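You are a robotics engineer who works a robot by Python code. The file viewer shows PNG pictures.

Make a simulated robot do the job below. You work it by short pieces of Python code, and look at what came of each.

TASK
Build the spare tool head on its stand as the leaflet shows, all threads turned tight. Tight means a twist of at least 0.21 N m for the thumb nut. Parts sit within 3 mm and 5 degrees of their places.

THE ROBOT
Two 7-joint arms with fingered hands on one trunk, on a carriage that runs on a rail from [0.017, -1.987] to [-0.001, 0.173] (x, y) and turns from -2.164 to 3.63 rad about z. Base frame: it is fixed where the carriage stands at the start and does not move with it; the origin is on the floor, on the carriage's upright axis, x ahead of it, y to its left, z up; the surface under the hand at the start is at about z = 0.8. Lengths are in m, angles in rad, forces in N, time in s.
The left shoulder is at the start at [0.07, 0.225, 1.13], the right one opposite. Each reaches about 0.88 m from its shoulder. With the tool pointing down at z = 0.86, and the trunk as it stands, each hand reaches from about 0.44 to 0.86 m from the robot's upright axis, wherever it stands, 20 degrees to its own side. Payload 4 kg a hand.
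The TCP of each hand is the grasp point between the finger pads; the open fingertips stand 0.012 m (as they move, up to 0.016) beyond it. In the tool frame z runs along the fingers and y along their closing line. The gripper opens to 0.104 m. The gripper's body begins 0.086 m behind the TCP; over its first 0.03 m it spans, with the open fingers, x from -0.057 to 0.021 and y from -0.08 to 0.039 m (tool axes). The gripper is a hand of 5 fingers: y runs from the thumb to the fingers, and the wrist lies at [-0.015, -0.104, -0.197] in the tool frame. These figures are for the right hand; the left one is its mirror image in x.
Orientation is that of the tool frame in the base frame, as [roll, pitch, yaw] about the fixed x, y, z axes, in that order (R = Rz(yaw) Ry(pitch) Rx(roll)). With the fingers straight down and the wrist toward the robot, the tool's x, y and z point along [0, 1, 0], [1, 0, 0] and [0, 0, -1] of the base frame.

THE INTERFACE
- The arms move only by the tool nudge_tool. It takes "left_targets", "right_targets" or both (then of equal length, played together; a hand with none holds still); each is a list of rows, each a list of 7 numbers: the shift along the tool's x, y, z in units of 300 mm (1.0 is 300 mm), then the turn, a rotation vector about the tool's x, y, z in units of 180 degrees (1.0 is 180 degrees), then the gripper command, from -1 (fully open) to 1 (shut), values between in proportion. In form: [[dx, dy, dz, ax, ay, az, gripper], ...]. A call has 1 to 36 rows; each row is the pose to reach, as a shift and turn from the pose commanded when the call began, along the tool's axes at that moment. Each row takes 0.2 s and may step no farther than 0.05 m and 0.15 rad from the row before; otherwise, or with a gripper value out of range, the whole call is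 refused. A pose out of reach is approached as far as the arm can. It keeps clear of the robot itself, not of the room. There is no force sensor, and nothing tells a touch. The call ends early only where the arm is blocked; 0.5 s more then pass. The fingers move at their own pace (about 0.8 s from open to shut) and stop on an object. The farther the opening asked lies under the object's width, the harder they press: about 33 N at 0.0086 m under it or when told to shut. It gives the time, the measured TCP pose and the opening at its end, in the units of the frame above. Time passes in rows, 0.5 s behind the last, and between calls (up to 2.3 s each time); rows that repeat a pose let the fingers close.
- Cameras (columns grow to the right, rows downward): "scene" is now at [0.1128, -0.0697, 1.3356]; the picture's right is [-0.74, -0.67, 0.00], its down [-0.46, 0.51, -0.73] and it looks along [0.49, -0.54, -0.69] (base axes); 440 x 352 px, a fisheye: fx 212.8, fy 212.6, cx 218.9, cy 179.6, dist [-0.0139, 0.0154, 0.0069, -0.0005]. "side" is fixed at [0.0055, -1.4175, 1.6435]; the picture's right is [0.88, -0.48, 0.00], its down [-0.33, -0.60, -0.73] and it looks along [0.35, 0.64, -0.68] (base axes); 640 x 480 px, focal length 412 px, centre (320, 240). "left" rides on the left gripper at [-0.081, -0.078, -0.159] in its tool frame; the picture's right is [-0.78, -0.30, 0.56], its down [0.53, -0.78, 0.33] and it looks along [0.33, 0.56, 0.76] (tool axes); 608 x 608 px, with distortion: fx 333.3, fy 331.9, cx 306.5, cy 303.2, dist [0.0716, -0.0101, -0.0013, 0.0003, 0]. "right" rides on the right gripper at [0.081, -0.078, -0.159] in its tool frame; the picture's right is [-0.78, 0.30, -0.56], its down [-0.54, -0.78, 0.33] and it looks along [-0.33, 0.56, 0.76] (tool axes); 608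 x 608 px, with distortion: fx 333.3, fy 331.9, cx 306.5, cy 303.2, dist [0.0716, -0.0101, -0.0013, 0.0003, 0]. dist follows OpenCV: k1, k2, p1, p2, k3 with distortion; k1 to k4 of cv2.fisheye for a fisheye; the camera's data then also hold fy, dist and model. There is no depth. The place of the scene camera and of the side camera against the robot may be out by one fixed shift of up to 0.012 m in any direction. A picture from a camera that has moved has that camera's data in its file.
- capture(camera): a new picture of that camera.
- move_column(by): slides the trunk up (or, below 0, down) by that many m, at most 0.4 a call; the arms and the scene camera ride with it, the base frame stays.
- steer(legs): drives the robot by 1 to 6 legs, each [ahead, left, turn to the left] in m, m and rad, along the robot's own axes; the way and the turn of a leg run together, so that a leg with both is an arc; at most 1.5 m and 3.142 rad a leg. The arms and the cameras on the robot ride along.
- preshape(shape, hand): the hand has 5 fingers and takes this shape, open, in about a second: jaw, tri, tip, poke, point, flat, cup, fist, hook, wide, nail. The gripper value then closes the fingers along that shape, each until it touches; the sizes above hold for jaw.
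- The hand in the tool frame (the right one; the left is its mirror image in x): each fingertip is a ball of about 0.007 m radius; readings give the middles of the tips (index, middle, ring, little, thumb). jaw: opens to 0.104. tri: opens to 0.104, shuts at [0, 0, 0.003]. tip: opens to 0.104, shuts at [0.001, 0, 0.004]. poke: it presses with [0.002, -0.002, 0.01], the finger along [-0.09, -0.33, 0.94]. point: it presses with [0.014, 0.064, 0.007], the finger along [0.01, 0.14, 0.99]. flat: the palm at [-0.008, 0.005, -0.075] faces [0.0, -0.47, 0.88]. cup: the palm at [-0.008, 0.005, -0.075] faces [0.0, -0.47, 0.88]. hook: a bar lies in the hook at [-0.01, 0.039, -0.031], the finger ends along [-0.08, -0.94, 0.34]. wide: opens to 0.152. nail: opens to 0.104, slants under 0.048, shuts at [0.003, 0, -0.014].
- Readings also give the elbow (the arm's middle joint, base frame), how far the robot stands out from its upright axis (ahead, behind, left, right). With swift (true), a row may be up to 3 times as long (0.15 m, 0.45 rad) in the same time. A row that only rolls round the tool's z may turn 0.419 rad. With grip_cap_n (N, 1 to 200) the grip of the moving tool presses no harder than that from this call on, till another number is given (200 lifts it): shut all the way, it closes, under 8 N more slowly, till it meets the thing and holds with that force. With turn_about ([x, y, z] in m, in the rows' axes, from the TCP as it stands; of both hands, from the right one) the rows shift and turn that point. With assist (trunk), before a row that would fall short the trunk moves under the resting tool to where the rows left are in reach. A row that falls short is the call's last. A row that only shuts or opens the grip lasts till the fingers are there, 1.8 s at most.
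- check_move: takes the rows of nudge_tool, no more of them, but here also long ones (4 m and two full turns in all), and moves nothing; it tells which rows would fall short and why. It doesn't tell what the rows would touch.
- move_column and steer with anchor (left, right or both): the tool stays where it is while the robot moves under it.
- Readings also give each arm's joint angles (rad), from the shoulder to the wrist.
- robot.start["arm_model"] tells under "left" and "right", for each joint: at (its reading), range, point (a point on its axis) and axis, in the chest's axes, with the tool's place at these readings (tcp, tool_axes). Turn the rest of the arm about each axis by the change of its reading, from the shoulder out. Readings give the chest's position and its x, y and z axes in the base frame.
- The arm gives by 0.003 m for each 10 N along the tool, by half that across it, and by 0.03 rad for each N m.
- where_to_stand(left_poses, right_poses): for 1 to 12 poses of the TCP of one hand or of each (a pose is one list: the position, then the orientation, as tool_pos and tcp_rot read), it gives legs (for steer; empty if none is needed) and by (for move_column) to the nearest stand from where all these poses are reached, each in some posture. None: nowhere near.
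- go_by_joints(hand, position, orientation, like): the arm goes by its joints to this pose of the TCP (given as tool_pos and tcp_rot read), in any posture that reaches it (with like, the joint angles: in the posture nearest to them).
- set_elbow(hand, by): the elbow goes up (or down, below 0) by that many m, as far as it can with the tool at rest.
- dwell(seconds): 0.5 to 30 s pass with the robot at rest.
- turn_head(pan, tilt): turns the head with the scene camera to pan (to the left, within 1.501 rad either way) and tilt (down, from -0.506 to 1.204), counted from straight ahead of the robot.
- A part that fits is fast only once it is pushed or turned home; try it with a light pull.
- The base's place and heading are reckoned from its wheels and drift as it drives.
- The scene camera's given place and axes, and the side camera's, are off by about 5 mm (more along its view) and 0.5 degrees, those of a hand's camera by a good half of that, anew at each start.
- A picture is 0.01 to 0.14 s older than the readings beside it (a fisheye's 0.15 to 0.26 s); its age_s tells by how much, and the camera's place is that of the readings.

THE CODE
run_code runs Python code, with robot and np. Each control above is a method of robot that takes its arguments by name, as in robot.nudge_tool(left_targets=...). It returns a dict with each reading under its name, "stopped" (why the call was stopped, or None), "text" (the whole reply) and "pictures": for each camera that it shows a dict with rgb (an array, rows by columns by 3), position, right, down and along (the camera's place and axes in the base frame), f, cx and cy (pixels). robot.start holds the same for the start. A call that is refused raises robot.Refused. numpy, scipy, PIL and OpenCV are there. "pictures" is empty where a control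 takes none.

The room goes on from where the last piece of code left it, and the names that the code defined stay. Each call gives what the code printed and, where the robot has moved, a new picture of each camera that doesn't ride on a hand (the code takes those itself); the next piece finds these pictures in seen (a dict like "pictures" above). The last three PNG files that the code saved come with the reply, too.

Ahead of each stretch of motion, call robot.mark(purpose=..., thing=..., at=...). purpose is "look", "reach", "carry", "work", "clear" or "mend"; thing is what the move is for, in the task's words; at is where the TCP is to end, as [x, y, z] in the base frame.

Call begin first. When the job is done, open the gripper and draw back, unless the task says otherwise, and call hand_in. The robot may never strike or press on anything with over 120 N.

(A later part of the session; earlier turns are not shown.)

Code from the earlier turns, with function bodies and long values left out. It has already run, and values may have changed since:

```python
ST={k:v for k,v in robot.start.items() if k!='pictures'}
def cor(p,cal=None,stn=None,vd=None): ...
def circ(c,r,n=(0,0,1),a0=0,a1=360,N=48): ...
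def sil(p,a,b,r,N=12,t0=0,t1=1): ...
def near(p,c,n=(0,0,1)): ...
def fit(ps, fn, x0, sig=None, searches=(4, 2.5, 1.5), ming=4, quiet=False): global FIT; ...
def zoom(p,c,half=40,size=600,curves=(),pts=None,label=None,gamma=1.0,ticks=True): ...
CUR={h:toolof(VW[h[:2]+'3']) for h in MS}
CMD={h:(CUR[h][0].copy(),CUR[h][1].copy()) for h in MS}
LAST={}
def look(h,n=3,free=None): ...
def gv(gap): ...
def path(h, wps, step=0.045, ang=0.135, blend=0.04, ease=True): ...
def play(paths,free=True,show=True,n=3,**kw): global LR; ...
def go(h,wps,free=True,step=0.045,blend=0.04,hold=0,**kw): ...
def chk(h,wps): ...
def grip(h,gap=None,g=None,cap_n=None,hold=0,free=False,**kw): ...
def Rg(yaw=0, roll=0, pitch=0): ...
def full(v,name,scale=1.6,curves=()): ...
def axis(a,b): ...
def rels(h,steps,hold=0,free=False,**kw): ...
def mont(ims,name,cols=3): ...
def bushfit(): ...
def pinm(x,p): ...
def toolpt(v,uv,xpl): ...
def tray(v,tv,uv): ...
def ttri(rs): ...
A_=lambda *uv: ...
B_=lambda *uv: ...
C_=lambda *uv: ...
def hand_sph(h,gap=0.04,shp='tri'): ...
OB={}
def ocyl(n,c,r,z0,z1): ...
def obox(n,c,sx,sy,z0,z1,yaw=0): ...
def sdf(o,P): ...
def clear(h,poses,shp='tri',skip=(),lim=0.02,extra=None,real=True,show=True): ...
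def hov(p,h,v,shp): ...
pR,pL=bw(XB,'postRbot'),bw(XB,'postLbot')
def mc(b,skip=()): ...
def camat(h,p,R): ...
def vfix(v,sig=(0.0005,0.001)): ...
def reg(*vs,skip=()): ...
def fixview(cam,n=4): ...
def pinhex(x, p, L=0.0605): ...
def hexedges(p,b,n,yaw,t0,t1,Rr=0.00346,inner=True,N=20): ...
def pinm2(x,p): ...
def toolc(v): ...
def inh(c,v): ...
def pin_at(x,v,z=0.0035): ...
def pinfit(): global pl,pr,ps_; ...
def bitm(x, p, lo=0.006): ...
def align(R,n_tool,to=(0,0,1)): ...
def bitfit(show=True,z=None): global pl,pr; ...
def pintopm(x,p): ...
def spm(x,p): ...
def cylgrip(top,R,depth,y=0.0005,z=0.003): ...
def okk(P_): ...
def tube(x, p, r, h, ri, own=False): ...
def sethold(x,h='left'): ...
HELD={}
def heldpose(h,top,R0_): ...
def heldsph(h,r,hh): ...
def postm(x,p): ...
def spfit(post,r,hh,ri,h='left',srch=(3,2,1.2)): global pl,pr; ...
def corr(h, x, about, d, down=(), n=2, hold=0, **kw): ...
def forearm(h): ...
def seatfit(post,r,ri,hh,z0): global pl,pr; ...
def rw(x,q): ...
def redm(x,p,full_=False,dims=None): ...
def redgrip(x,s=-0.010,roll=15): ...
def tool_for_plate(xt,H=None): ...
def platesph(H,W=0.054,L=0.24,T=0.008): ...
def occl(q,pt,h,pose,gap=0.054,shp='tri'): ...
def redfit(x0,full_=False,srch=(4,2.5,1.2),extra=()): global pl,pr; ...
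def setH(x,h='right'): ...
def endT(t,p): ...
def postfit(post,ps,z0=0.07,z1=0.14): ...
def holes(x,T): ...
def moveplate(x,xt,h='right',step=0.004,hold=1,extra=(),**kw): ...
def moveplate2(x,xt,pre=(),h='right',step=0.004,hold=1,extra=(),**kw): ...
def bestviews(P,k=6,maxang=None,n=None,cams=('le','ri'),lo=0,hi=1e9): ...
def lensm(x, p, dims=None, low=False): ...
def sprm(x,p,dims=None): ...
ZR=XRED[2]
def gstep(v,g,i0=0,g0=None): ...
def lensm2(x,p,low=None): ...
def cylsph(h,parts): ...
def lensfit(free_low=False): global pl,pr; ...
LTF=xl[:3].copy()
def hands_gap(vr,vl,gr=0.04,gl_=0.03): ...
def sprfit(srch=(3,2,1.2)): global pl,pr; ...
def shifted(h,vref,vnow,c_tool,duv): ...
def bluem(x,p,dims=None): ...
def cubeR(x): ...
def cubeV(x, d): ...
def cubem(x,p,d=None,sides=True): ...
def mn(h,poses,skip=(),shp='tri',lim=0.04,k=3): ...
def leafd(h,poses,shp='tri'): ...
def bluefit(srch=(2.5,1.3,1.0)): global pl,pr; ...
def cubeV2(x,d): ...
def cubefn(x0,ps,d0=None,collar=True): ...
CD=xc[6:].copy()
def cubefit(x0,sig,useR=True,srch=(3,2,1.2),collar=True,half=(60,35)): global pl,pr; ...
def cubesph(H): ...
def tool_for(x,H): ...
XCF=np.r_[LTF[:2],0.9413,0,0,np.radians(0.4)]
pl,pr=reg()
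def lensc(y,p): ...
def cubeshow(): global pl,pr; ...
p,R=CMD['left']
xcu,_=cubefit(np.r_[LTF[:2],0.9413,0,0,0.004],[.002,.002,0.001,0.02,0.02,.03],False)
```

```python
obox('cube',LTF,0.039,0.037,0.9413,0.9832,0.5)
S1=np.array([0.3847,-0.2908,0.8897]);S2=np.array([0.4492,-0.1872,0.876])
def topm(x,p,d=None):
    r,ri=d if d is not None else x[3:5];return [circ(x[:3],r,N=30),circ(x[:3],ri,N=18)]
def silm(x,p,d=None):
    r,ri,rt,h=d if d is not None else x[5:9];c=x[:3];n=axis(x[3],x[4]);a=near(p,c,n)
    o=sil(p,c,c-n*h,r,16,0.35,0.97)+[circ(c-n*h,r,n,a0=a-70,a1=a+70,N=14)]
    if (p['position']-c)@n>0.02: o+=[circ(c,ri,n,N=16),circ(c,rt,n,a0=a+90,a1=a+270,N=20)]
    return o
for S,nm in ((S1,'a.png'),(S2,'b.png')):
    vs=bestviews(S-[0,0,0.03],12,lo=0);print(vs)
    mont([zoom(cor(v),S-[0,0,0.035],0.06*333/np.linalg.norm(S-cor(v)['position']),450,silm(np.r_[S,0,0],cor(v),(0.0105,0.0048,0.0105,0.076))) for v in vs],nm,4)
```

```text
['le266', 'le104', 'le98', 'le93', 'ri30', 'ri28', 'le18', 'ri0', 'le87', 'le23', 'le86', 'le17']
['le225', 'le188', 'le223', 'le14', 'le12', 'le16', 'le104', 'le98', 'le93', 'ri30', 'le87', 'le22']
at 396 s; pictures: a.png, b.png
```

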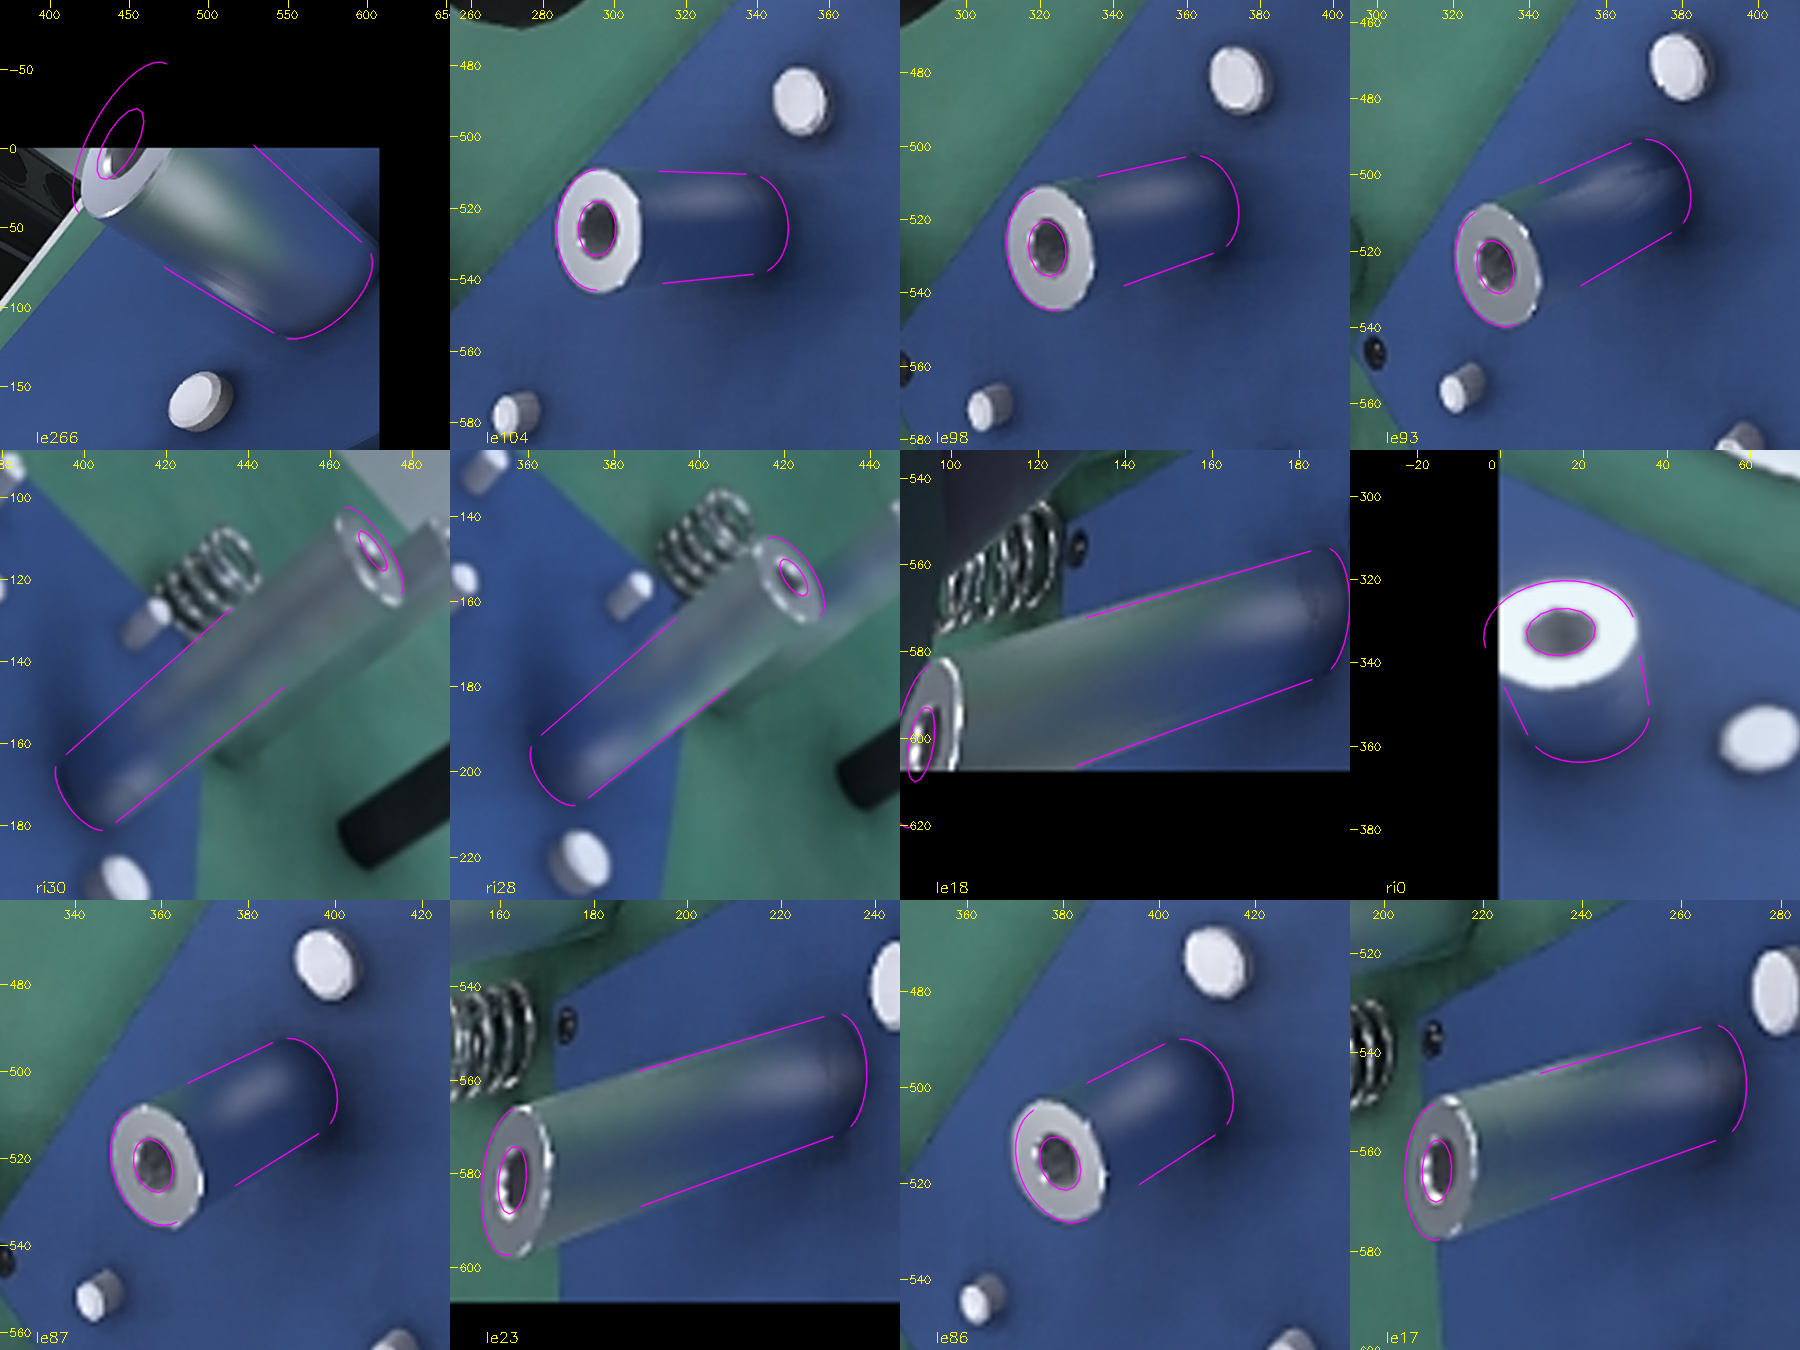

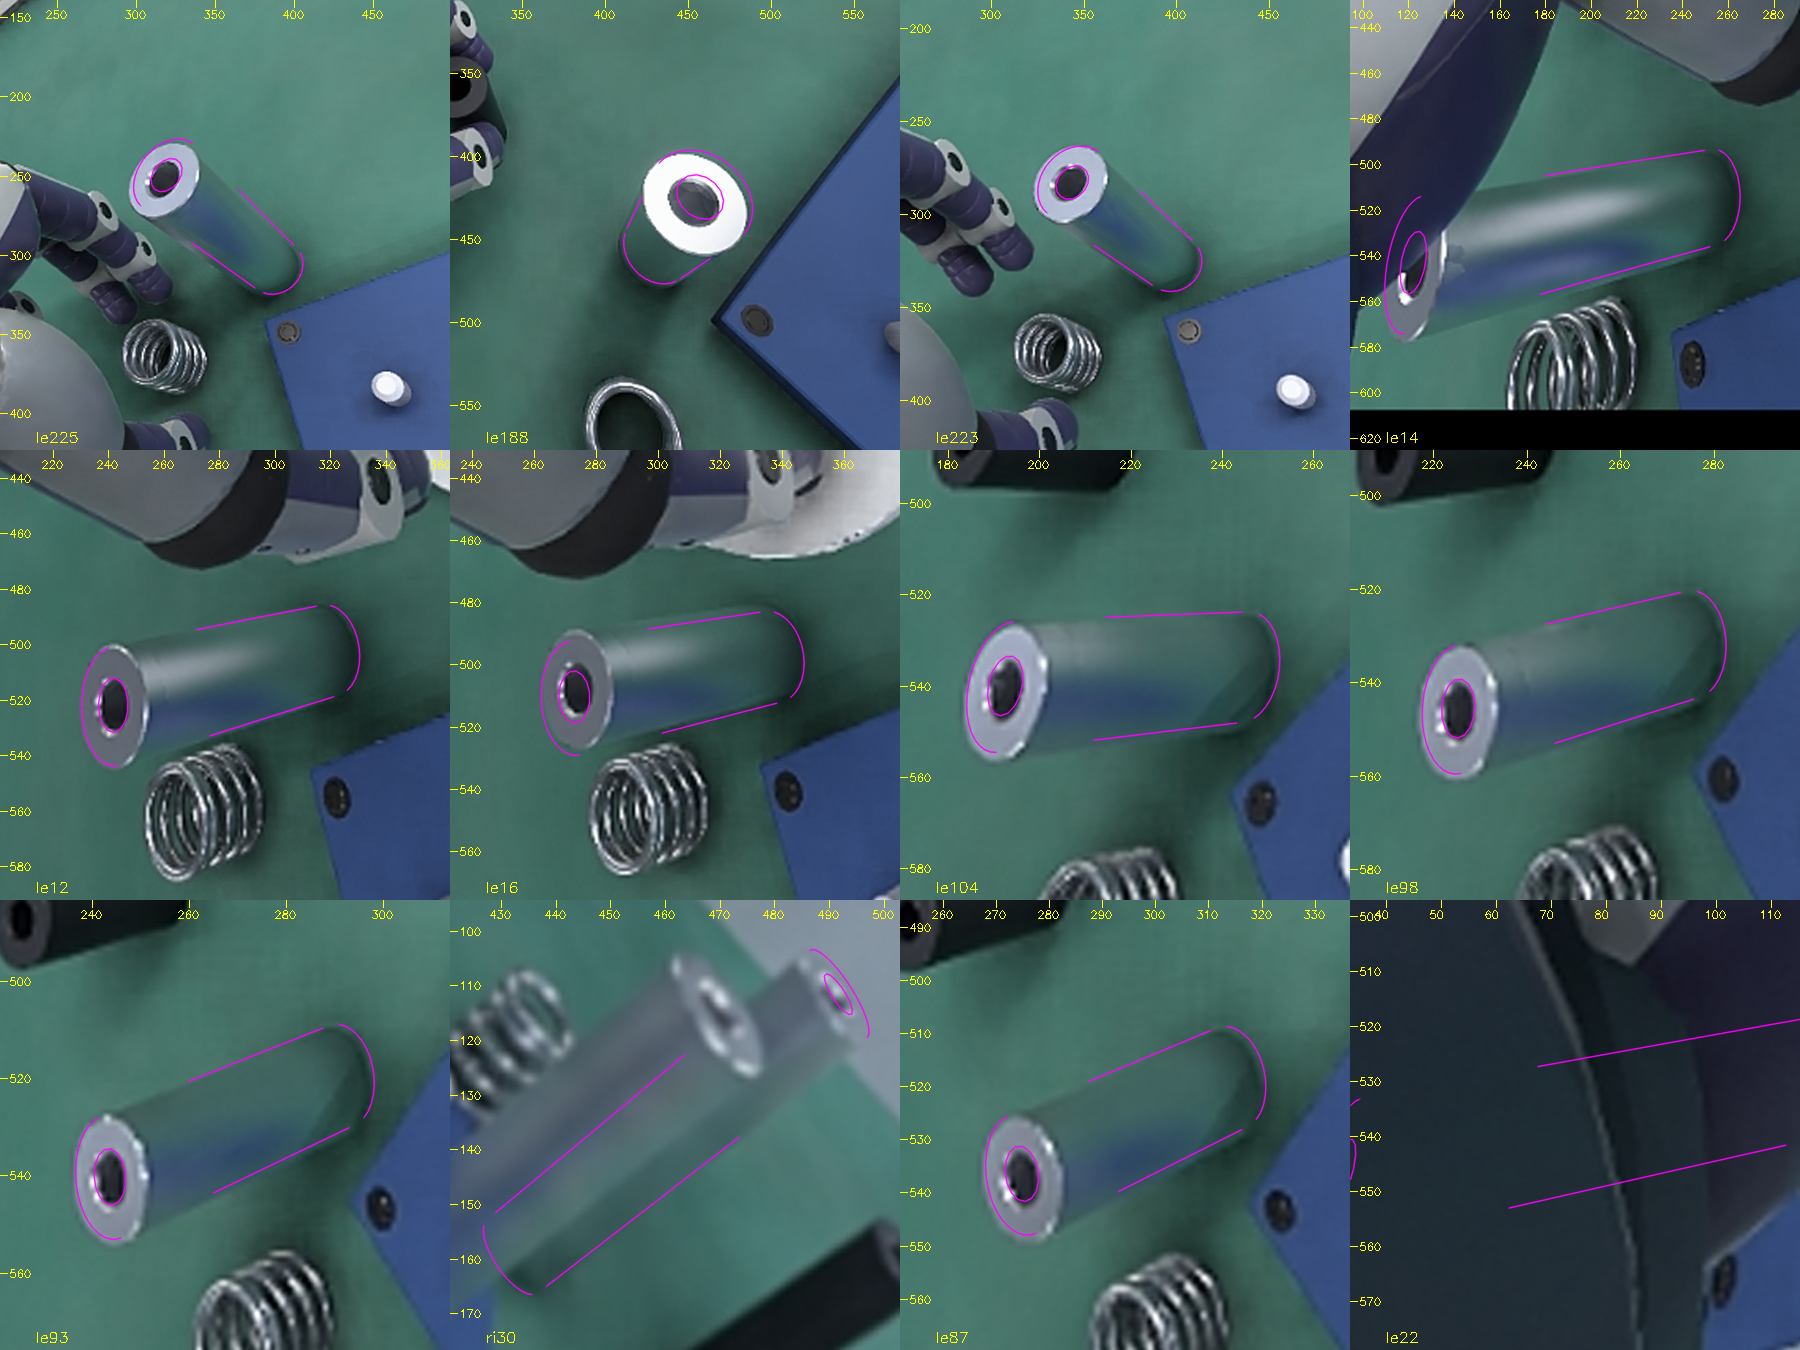

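```python
SH=0.076;SDIM=(0.0108,0.0047,0.0106,SH)
for post,nm in ((pR,'postR'),(pL,'postL')):
    for yaw in (-20,-35,-50,-65):
        R=Rg(yaw,0,0);print(nm,yaw,mn('left',[(cylgrip(np.r_[post[:2],ZR+SH],R,0.02)+[0,0,z],R,gv(0.038)) for z in (0,0.02,0.04)],skip=(nm,)))
RS1=Rg(-50,0,0);g1=cylgrip(S1,RS1,0.02,y=0.001)
p0,R0c=CUR['left']
vl=path('left',[(p0+[-0.004,-0.001,0.045],None,None,0.025),(np.array([0.405,-0.53,1.065]),Rg(-80,15,0),None),(np.array([0.385,-0.38,1.04]),Rg(-58,3,0),None),(g1+[0,0,0.075],RS1,None),(g1+[0,0,0.035],RS1,None,0.03)],blend=0.035)
vl=gstep(vl,gv(0.038),7)
clear('left',vl,real=False,lim=0.03);print(len(vl));okk({'left':vl})
for yaw in (-35,-50):
    R=Rg(yaw,0,0)
    for post in (pR,pL): chk('left',[([0.43,-0.55,1.08],Rg(-70,10,0)),(cylgrip(np.r_[post[:2],1.0123+0.008+SH],R,0.02),R),(cylgrip(np.r_[post[:2],ZR+SH],R,0.02),R)])
```

```text
postR -20 []
postR -35 [('spring', 35.7, 'thumb')]
postR -50 [('spring', 31.3, 'thumb')]
postR -65 [('spring', 28.2, 'thumb')]
postL -20 [('cube', 17.4, 'index'), ('stub', 36.4, 'index'), ('blue', 37.7, 'index')]
postL -35 [('cube', 9.5, 'index'), ('stub', 30.8, 'index'), ('blue', 33.1, 'index')]
postL -50 [('cube', 4.6, 'index'), ('stub', 26.6, 'index'), ('blue', 29.8, 'index')]
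postL -65 [('cube', 2.2, 'index'), ('stub', 24.4, 'index'), ('blue', 28.2, 'index')]
left clear: {'cube': (np.float64(4.9), 'thumb', 0), 'postL': (np.float64(11.6), 'thumb', 0), 'sil1': (np.float64(14.0), 'middle', 12), 'stub': (np.float64(23.0), 'index', 0), 'blue': (np.float64(28.0), 'index', 0)}
13
every row is in reach
every row is in reach
every row is in reach
every row is in reach
every row is in reach
at 396 s; pictures: scene, side
```

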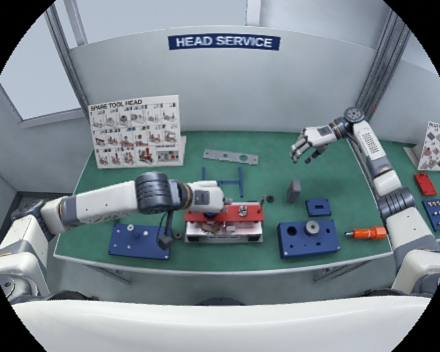

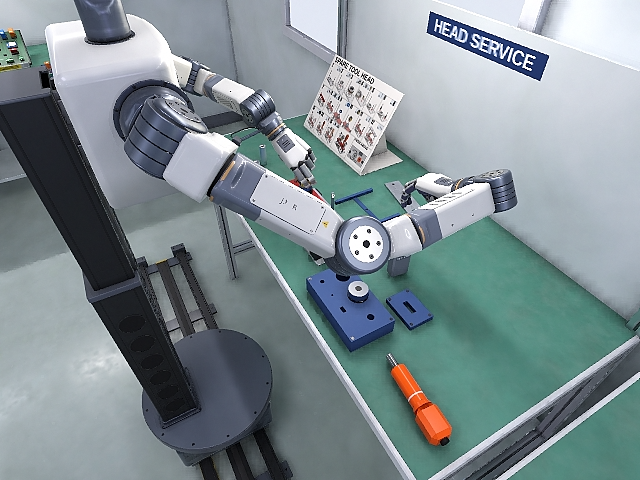

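```python
vl=path('left',[(p0+[-0.003,0.001,0.045],None,None,0.02),(np.array([0.405,-0.535,1.068]),Rg(-80,15,0),None),(np.array([0.385,-0.38,1.04]),Rg(-58,3,0),None),(g1+[0,0,0.075],RS1,None),(g1+[0,0,0.038],RS1,None,0.03)],blend=0.018)
vl=gstep(vl,gv(0.038),7)
b=clear('left',vl,real=False,lim=0.03)
robot.mark(purpose="reach",thing="silver spacer",at=[float(a) for a in g1])
play({'left':vl})
look('right');pl,pr=reg()
x1=fit([pl],lambda x,p:topm(x,p,(0.0108,0.0048)),S1,[.002,.002,0],searches=(4,2,1.2));tc,Rc=toolc(LAST['left']);print(Rc.T@(x1-tc)*1000)
mont([zoom(pl,x1-[0,0,0.02],80,800,silm(np.r_[x1,0,0],pl,SDIM)),zoom(pr,LTF+[0,0,0.01],45,800,cubefn(XCF,[pr],CD)(XCF,pr))],'a.png',2)
```

```text
left clear: {'cube': (np.float64(5.0), 'index', 0), 'postL': (np.float64(10.9), 'thumb', 0), 'sil1': (np.float64(16.1), 'middle', 12), 'stub': (np.float64(21.2), 'index', 0), 'blue': (np.float64(26.0), 'index', 0)}
left le284 t 399.0 p [ 0.3873 -0.2919  0.9127] rot [  0.05  -0.15 -49.75] meas-cmd [2.2 0.6 3.5] [ 0.14 -0.11  0.16] gap 0.0383 chest z 1.3162
le284 10 lm, med 0.34 [-0.1 -0.4  0.   0.6  0.4  0.3]
ri285 10 lm, med 0.30 [ 0.6 -0.2 -0.4  0.7  0.4 -0.7]
fit [ 0.3833 -0.2901  0.8897] sd [0.15 0.15 0.  ] inl 38/48 med 0.31
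[-1.6648 -4.4402 23.1691]
at 399 s; pictures: scene, side, a.png
```

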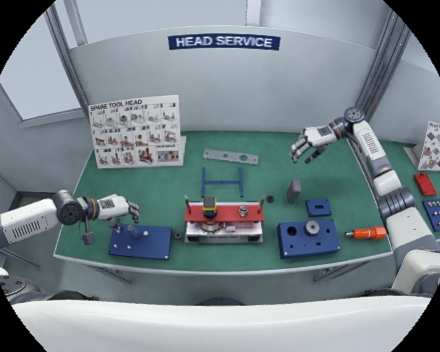

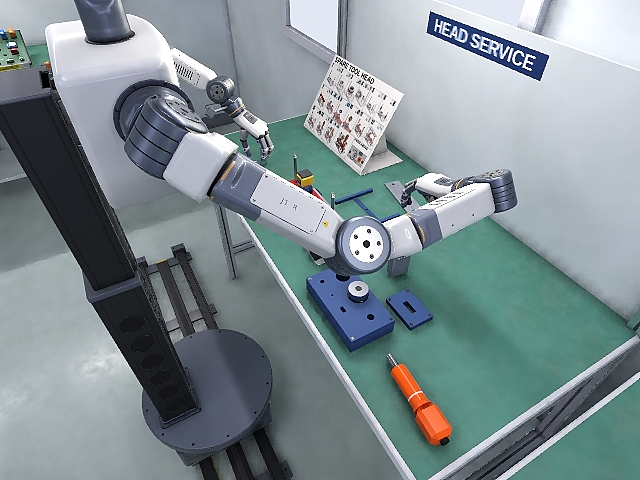

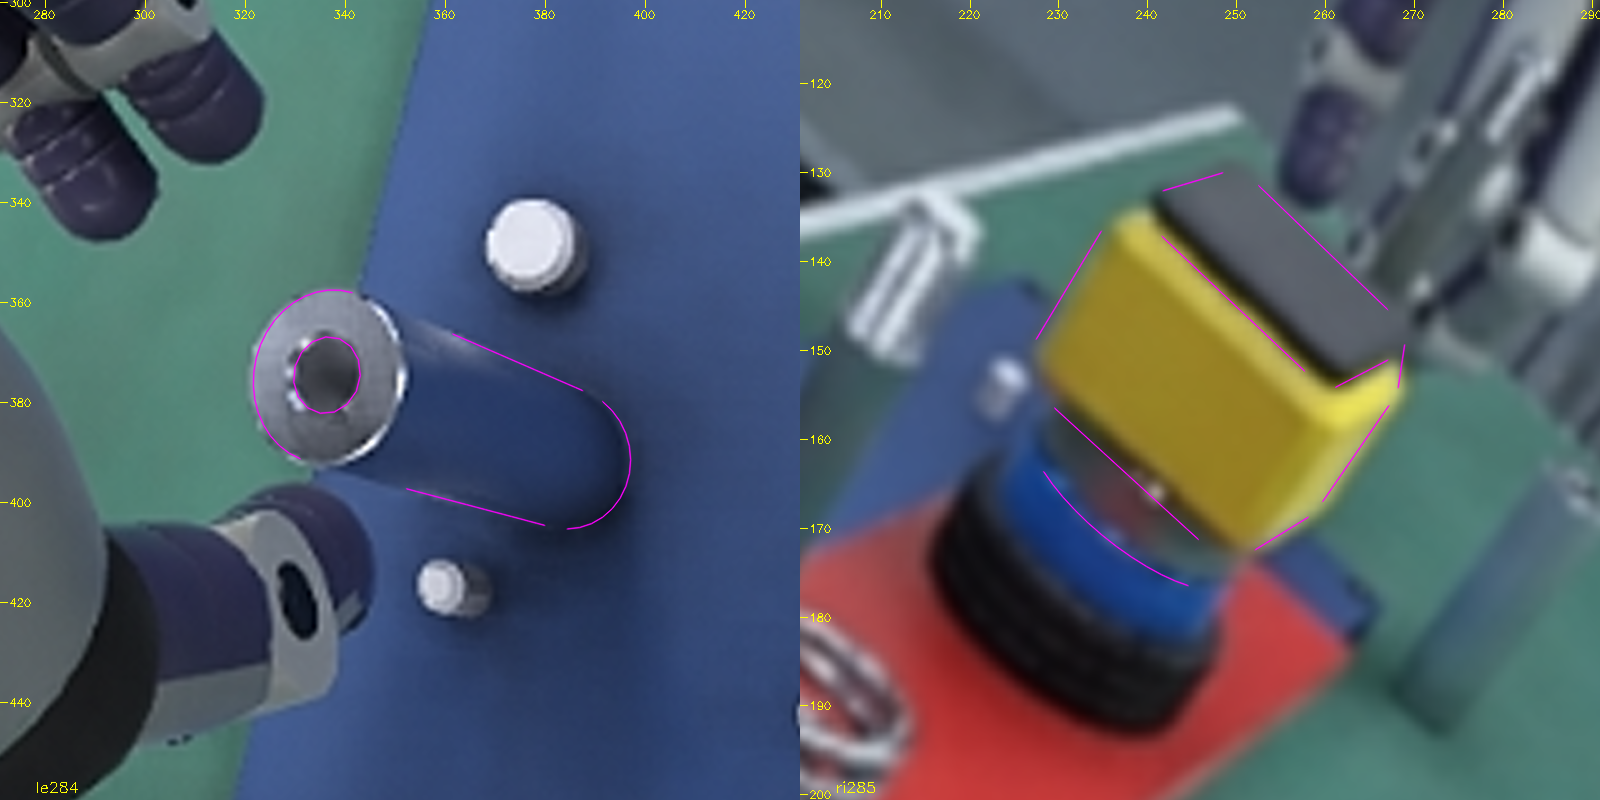

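```python
S1m=np.r_[(x1[:2]*2+S1[:2])/3,S1[2]];g1=cylgrip(S1m,RS1,0.02,y=0.001);off=toolc(LAST['left'])[0]-CUR['left'][0]
go('left',[(g1-off+[0,0,0.03],RS1,None,0.012),(g1-off,RS1,None,0.012)],blend=0.004)
pl=reg(LAST['left'])[0]
x1=fit([pl],lambda x,p:topm(x,p,(0.0108,0.0048)),S1m,[.002,.002,0],searches=(4,2,1.2));tc,Rc=toolc(LAST['left']);print(Rc.T@(x1-tc)*1000)
mont([zoom(pl,x1-[0,0,0.02],80,800,silm(np.r_[x1,0,0],pl,SDIM))],'a.png',2)
```

```text
left le286 t 400.3 p [ 0.3828 -0.2899  0.8719] rot [  0.08  -0.14 -50.32] meas-cmd [ 2.  -0.3  2.8] [ 0.09 -0.26 -0.16] gap 0.0383 chest z 1.3162
le286 10 lm, med 0.15 [-0.   0.6 -0.1 -0.7  0.1 -0. ]
fit [ 0.3833 -0.2907  0.8897] sd [0.13 0.13 0.  ] inl 40/48 med 0.33
[ -0.4193   1.5168 -17.9974]
at 400 s; pictures: scene, side, a.png
```

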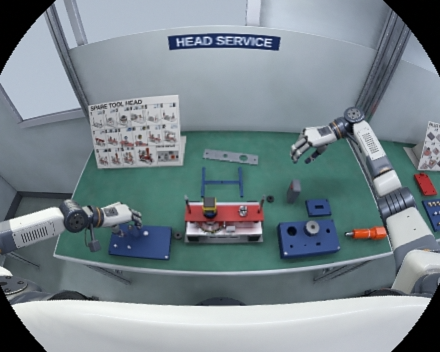

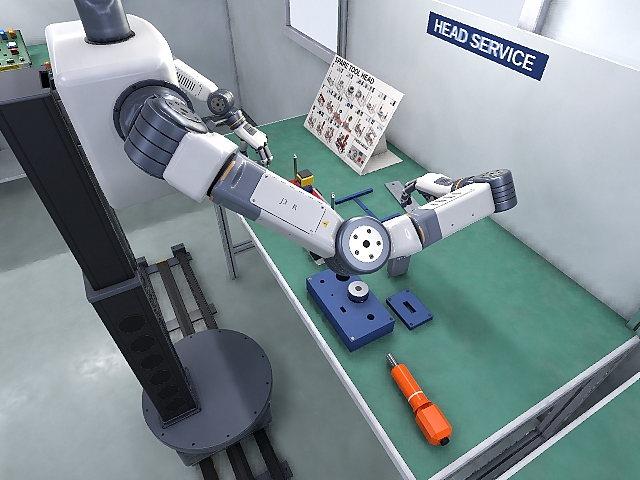

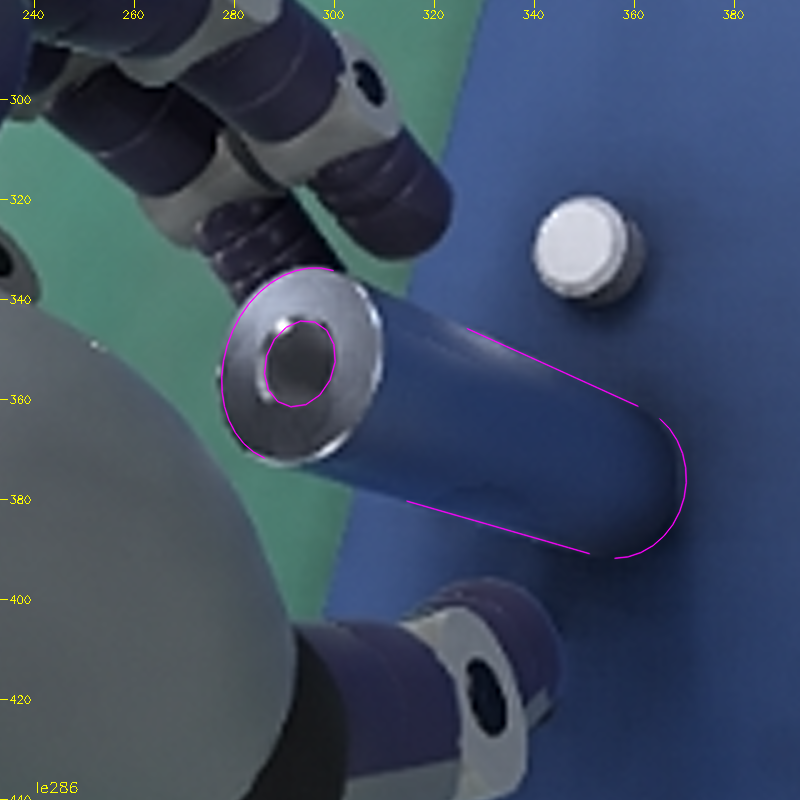

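```python
grip('left',g=1.0,cap_n=12)
print(ST['left_finger_gap'])
if 0.008<ST['left_finger_gap']<0.024:
    robot.mark(purpose="carry",thing="silver spacer",at=[0.434,-0.702,0.975])
    rels('left',[((0,0,0.004),1),((0,0,0.016),2),((0,0,0.025),2)],free=True)
pl=reg(LAST['left'])[0];tc,Rc=toolc(LAST['left'])
c0=tc+Rc@[-0.0003,0.001,-0.018]
xs=fit([pl],lambda x,p:silm(x,p,SDIM),[*c0,0,0],[.002,.002,0.0005,0.03,0.03],searches=(3,2,1.2),ming=3);sethold(xs,'left')
mont([zoom(pl,xs[:3]-[0,0,0.03],70,800,silm(xs,pl,SDIM),FIT['E'][0][0][FIT['E'][0][2]]),zoom(pl,xs[:3]-[0,0,0.03],70,800)],'a.png',2)
```

```text
left le287 t 401.8 p [ 0.3828 -0.2897  0.8723] rot [  0.13  -0.12 -50.3 ] meas-cmd [ 2.  -0.1  3.2] [ 0.13 -0.29 -0.14] gap 0.0128 chest z 1.3162
 tips [[-0.0098, 0.0147, 0.004], [0.0096, 0.0128, 0.005], [0.0256, -0.0068, -0.0567], [0.0362, -0.0077, -0.0632], [-0.0017, -0.0159, 0.0028]]
0.0128
left le288 t 403.3 p [ 0.3808 -0.2902  0.9175] rot [  0.12  -0.18 -50.26] meas-cmd [-0.1 -0.5  3.4] [ 0.09 -0.32 -0.11] gap 0.014 chest z 1.3162
le288 10 lm, med 0.21 [ 0.6  0.3  0.  -0.8  1.2  0.2]
fit [ 0.3791 -0.2903  0.9348  0.0101  0.0147] sd [0.46 0.16 0.46 7.8  3.75] inl 46/82 med 0.25
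in hand [ -0.9049  -0.3933 -17.9163] [ 0.0188 -0.0031 -0.9998] tilt [0.5762 0.8448]
at 403 s; pictures: scene, side, a.png
```

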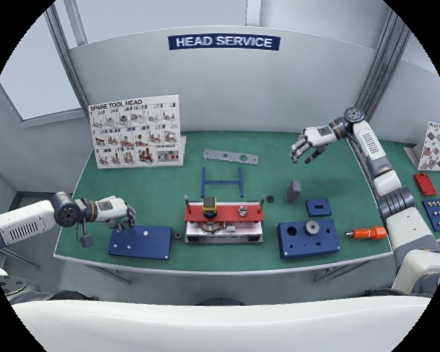

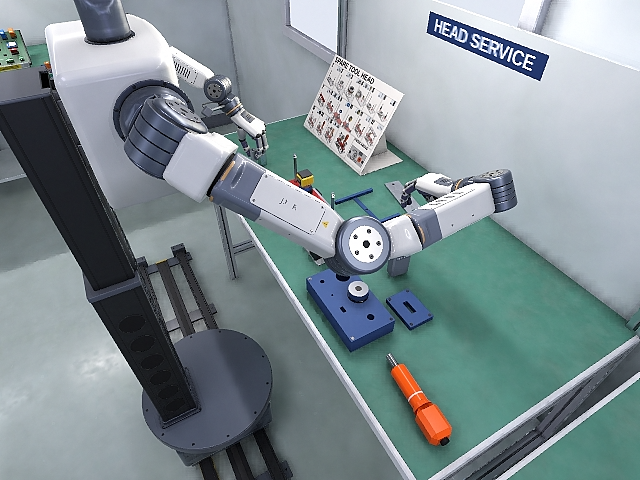

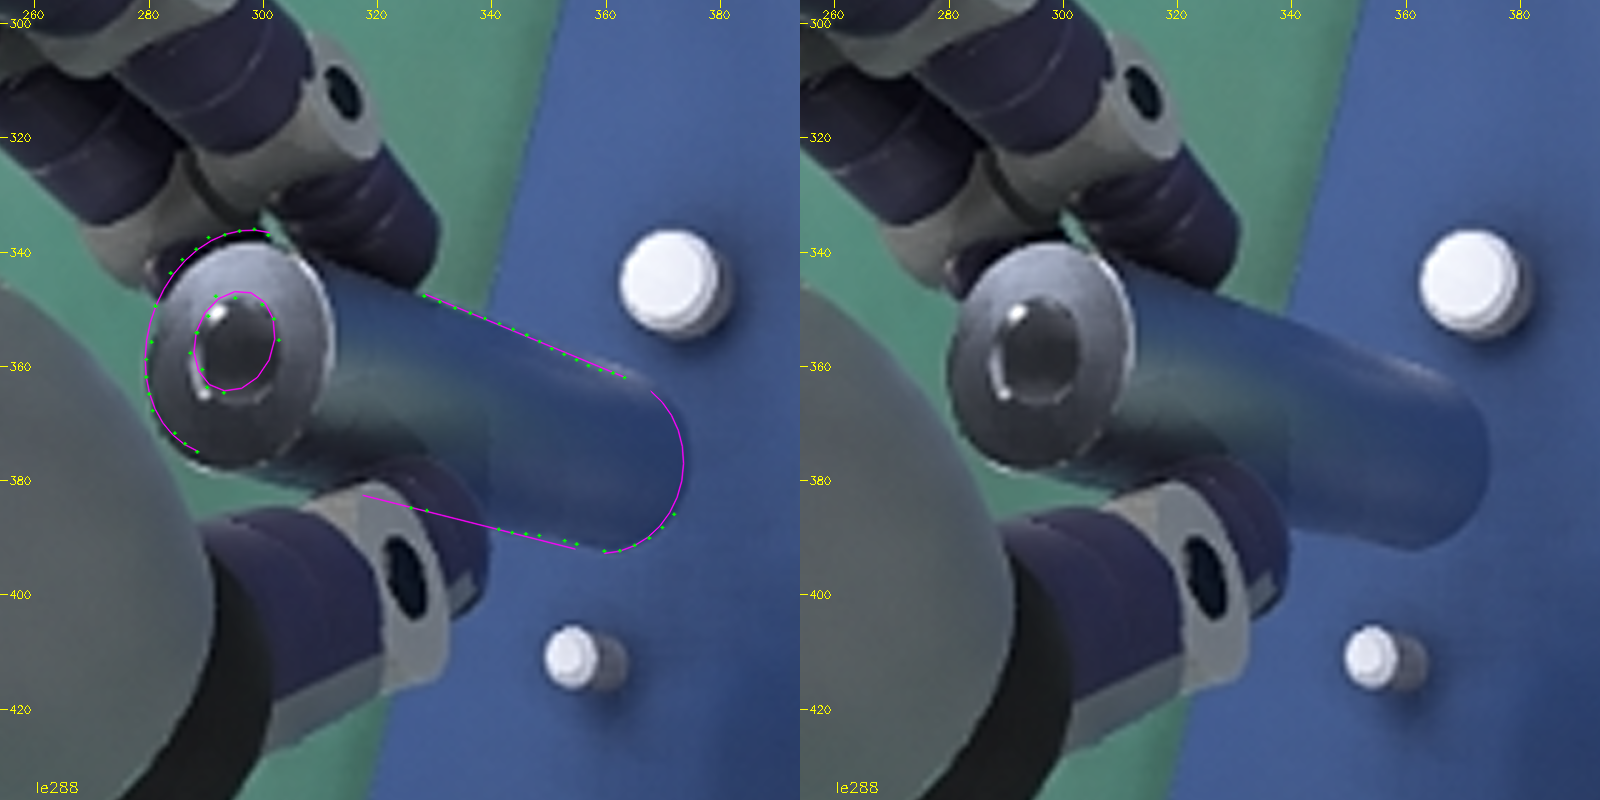

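```python
OB.pop('sil1',None)
def hover_spacer(post,yaw,vias):
    pH,RH=heldpose('left',np.r_[post[:2],1.0123+0.007+SH],Rg(yaw,0,0))
    vl=path('left',[(np.array(v[0]),v[1],None) for v in vias]+[(pH+[0,0.012,0.02],RH,None,0.03),(pH,RH,None,0.015)],blend=0.05,step=0.042)
    b=clear('left',[(p,R,gv(0.016)) for p,R,g in vl],real=False,extra=cylsph('left',[(0.0108,0,SH)]),lim=0.03);print(len(vl))
    return vl,okk({'left':vl}) and min(v[0] for v in b.values())>0.004
vl,ok=hover_spacer(pR,-40,[([0.43,-0.31,1.03],None),([0.47,-0.47,1.11],Rg(-45,0,0))])
def silfit(post,srch=(3,2,1.2),x0=None):
    global pl,pr
    look('right');pl,pr=reg();tc,Rc=toolc(LAST['left']);c,n=HELD['left'];n=Rc@n
    x=fit([pl,pr],lambda x,p:silm(x,p,SDIM),[*(tc+Rc@c),n[0]/n[2],n[1]/n[2]] if x0 is None else x0,[.002,.002,.0015,.03,.03],searches=srch,ming=3);E=FIT['E']
    pm=lambda y,p:sil(p,np.r_[y[:2],ZR+0.02],np.r_[y[:2],ZR+0.075],0.004,24)
    y=fit([pl,pr],pm,post[:2],[.0006,.0006],searches=(2,1.2),quiet=True)
    b=x[:3]-axis(x[3],x[4])*SH;e=b-np.r_[y,1.0123];print('bottom - post top',e*1000,'top xy',(x[:2]-y)*1000,'tilt',np.degrees(x[3:5]),'post-nom',(y-post[:2])*1000)
    mont([zoom(p,x[:3]-[0,0,0.05],75,900,silm(x,p,SDIM)+[(q,1) for q in pm(y,p)]+[(circ(np.r_[y,1.0123],0.0033,N=12),1)],e_[0][e_[2]]) for p,e_ in zip((pl,pr),E)]+[zoom(p,x[:3]-[0,0,0.05],75,900) for p in (pl,pr)],'a.png',2);return x,y,e
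if ok:
    play({'left':vl});xs,yp,e=silfit(pR)
```

```text
left clear: {'postR': (np.float64(8.0), 'held', 16)}
17
every row is in reach
left le289 t 407.2 p [ 0.4365 -0.7012  1.0742] rot [  1.03   0.21 -39.97] meas-cmd [0.6 0.2 0.2] [ 0.07 -0.27 -0.07] gap 0.0137 chest z 1.3161
le289 11 lm, med 0.23 [ 0.3 -0.8  0.   1.4  0.6 -0. ]
ri290 9 lm, med 0.36 [ 0.7 -0.2 -0.3  0.7  0.1 -0.4]
fit [ 0.4349 -0.7021  1.0916 -0.016   0.0085] sd [0.17 0.12 0.12 3.47 2.79] inl 89/164 med 0.20
bottom - post top [0.8517 0.0329 3.2696] top xy [-0.361   0.6793] tilt [-0.9144  0.4874] post-nom [ 0.5055 -0.0653]
at 407 s; pictures: scene, side, a.png
```

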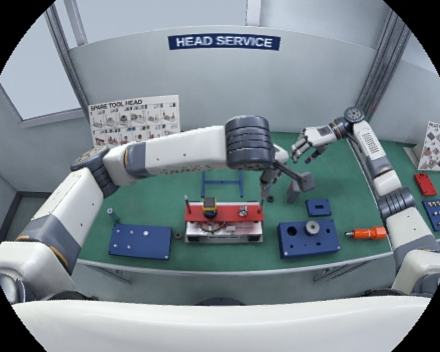

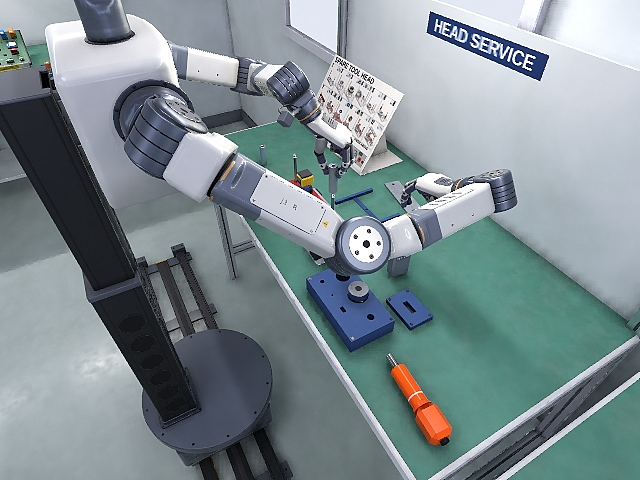

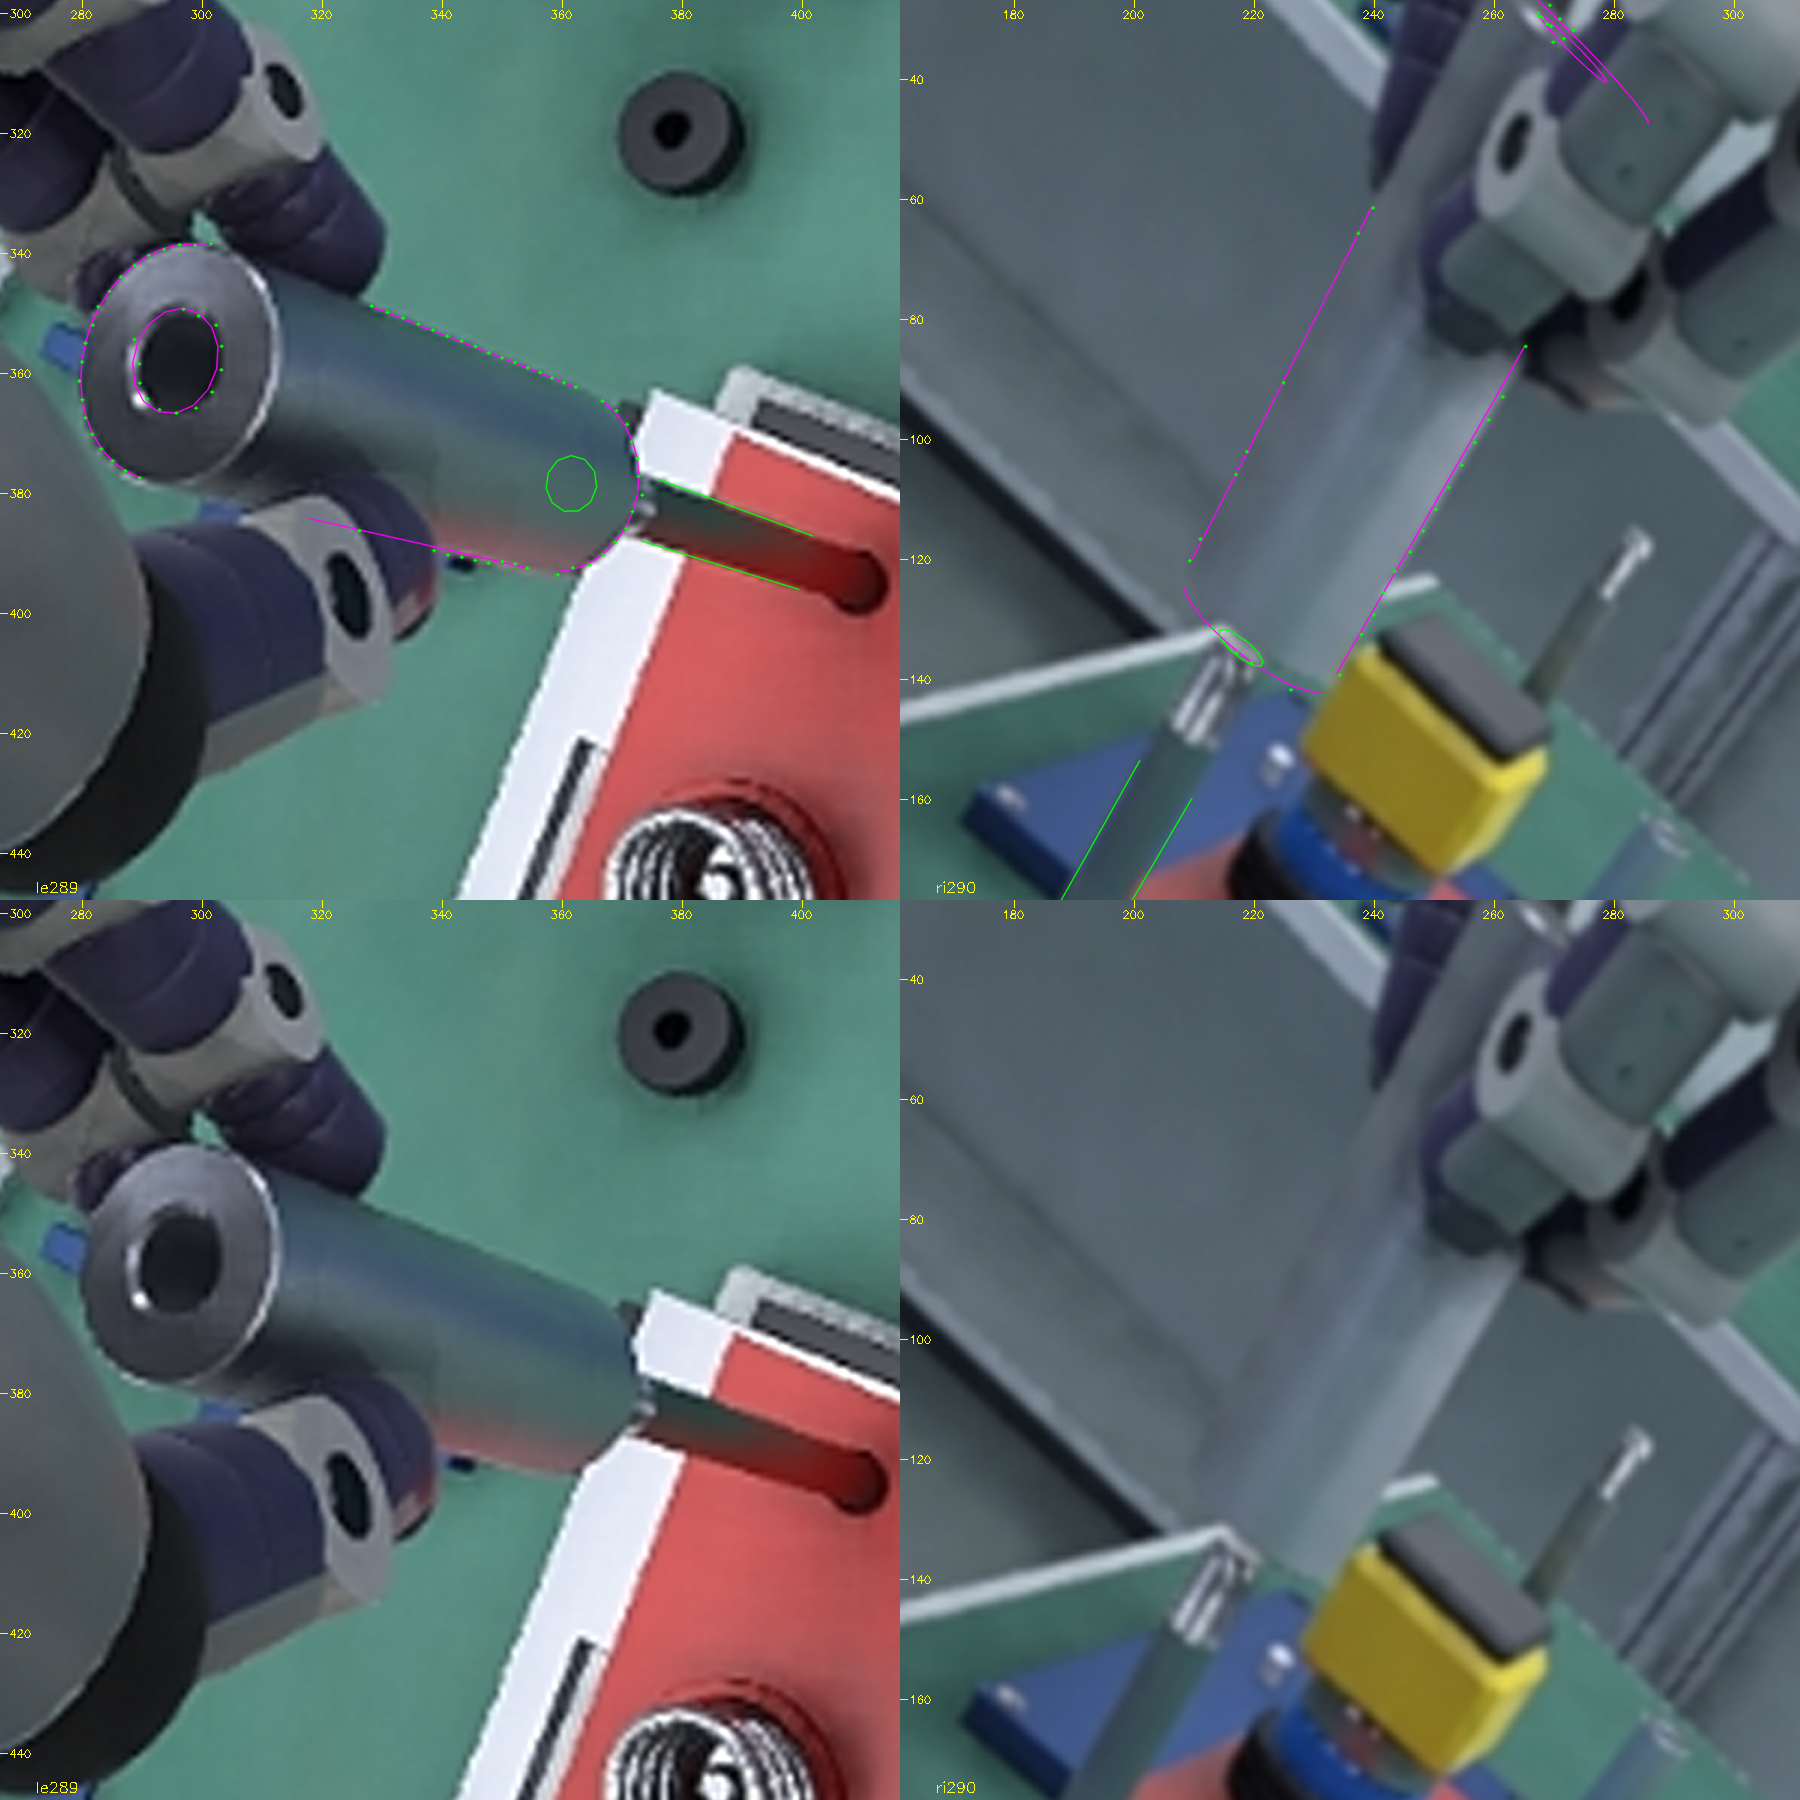

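```python
sethold(xs,'left');b=xs[:3]-axis(xs[3],xs[4])*SH
corr('left',xs,b,[-e[0],-e[1],0],down=[((0,0,-0.008),3),((0,0,-0.015),3)])
xs,yp,e=silfit(pR);sethold(xs,'left')
```

```text
in hand [ -0.4733  -1.4329 -17.3462] [ 0.0133 -0.0206 -0.9997] tilt [-0.9144  0.4874]
left le291 t 409.2 p [ 0.4363 -0.701   1.0539] rot [  0.73   1.48 -40.09] meas-cmd [0.3 0.9 2.9] [ 0.17 -0.01 -0.19] gap 0.0136 chest z 1.3161
le291 9 lm, med 0.19 [ 0.  -0.6  0.2  0.7 -0.2 -0.4]
ri292 9 lm, med 0.41 [ 0.6 -0.1 -0.2  0.7  0.1 -0.5]
fit [ 0.4349 -0.7012  1.072   0.0023  0.0116] sd [0.16 0.13 0.12 3.18 2.86] inl 106/164 med 0.20
bottom - post top [ -0.5382   0.4614 -16.3424] top xy [-0.3644  1.3461] tilt [0.131 0.667] post-nom [0.4838 0.1238]
in hand [ -0.4669  -2.1396 -18.0197] [ 0.0228 -0.0308 -0.9993] tilt [0.131 0.667]
at 409 s; pictures: scene, side, a.png
```

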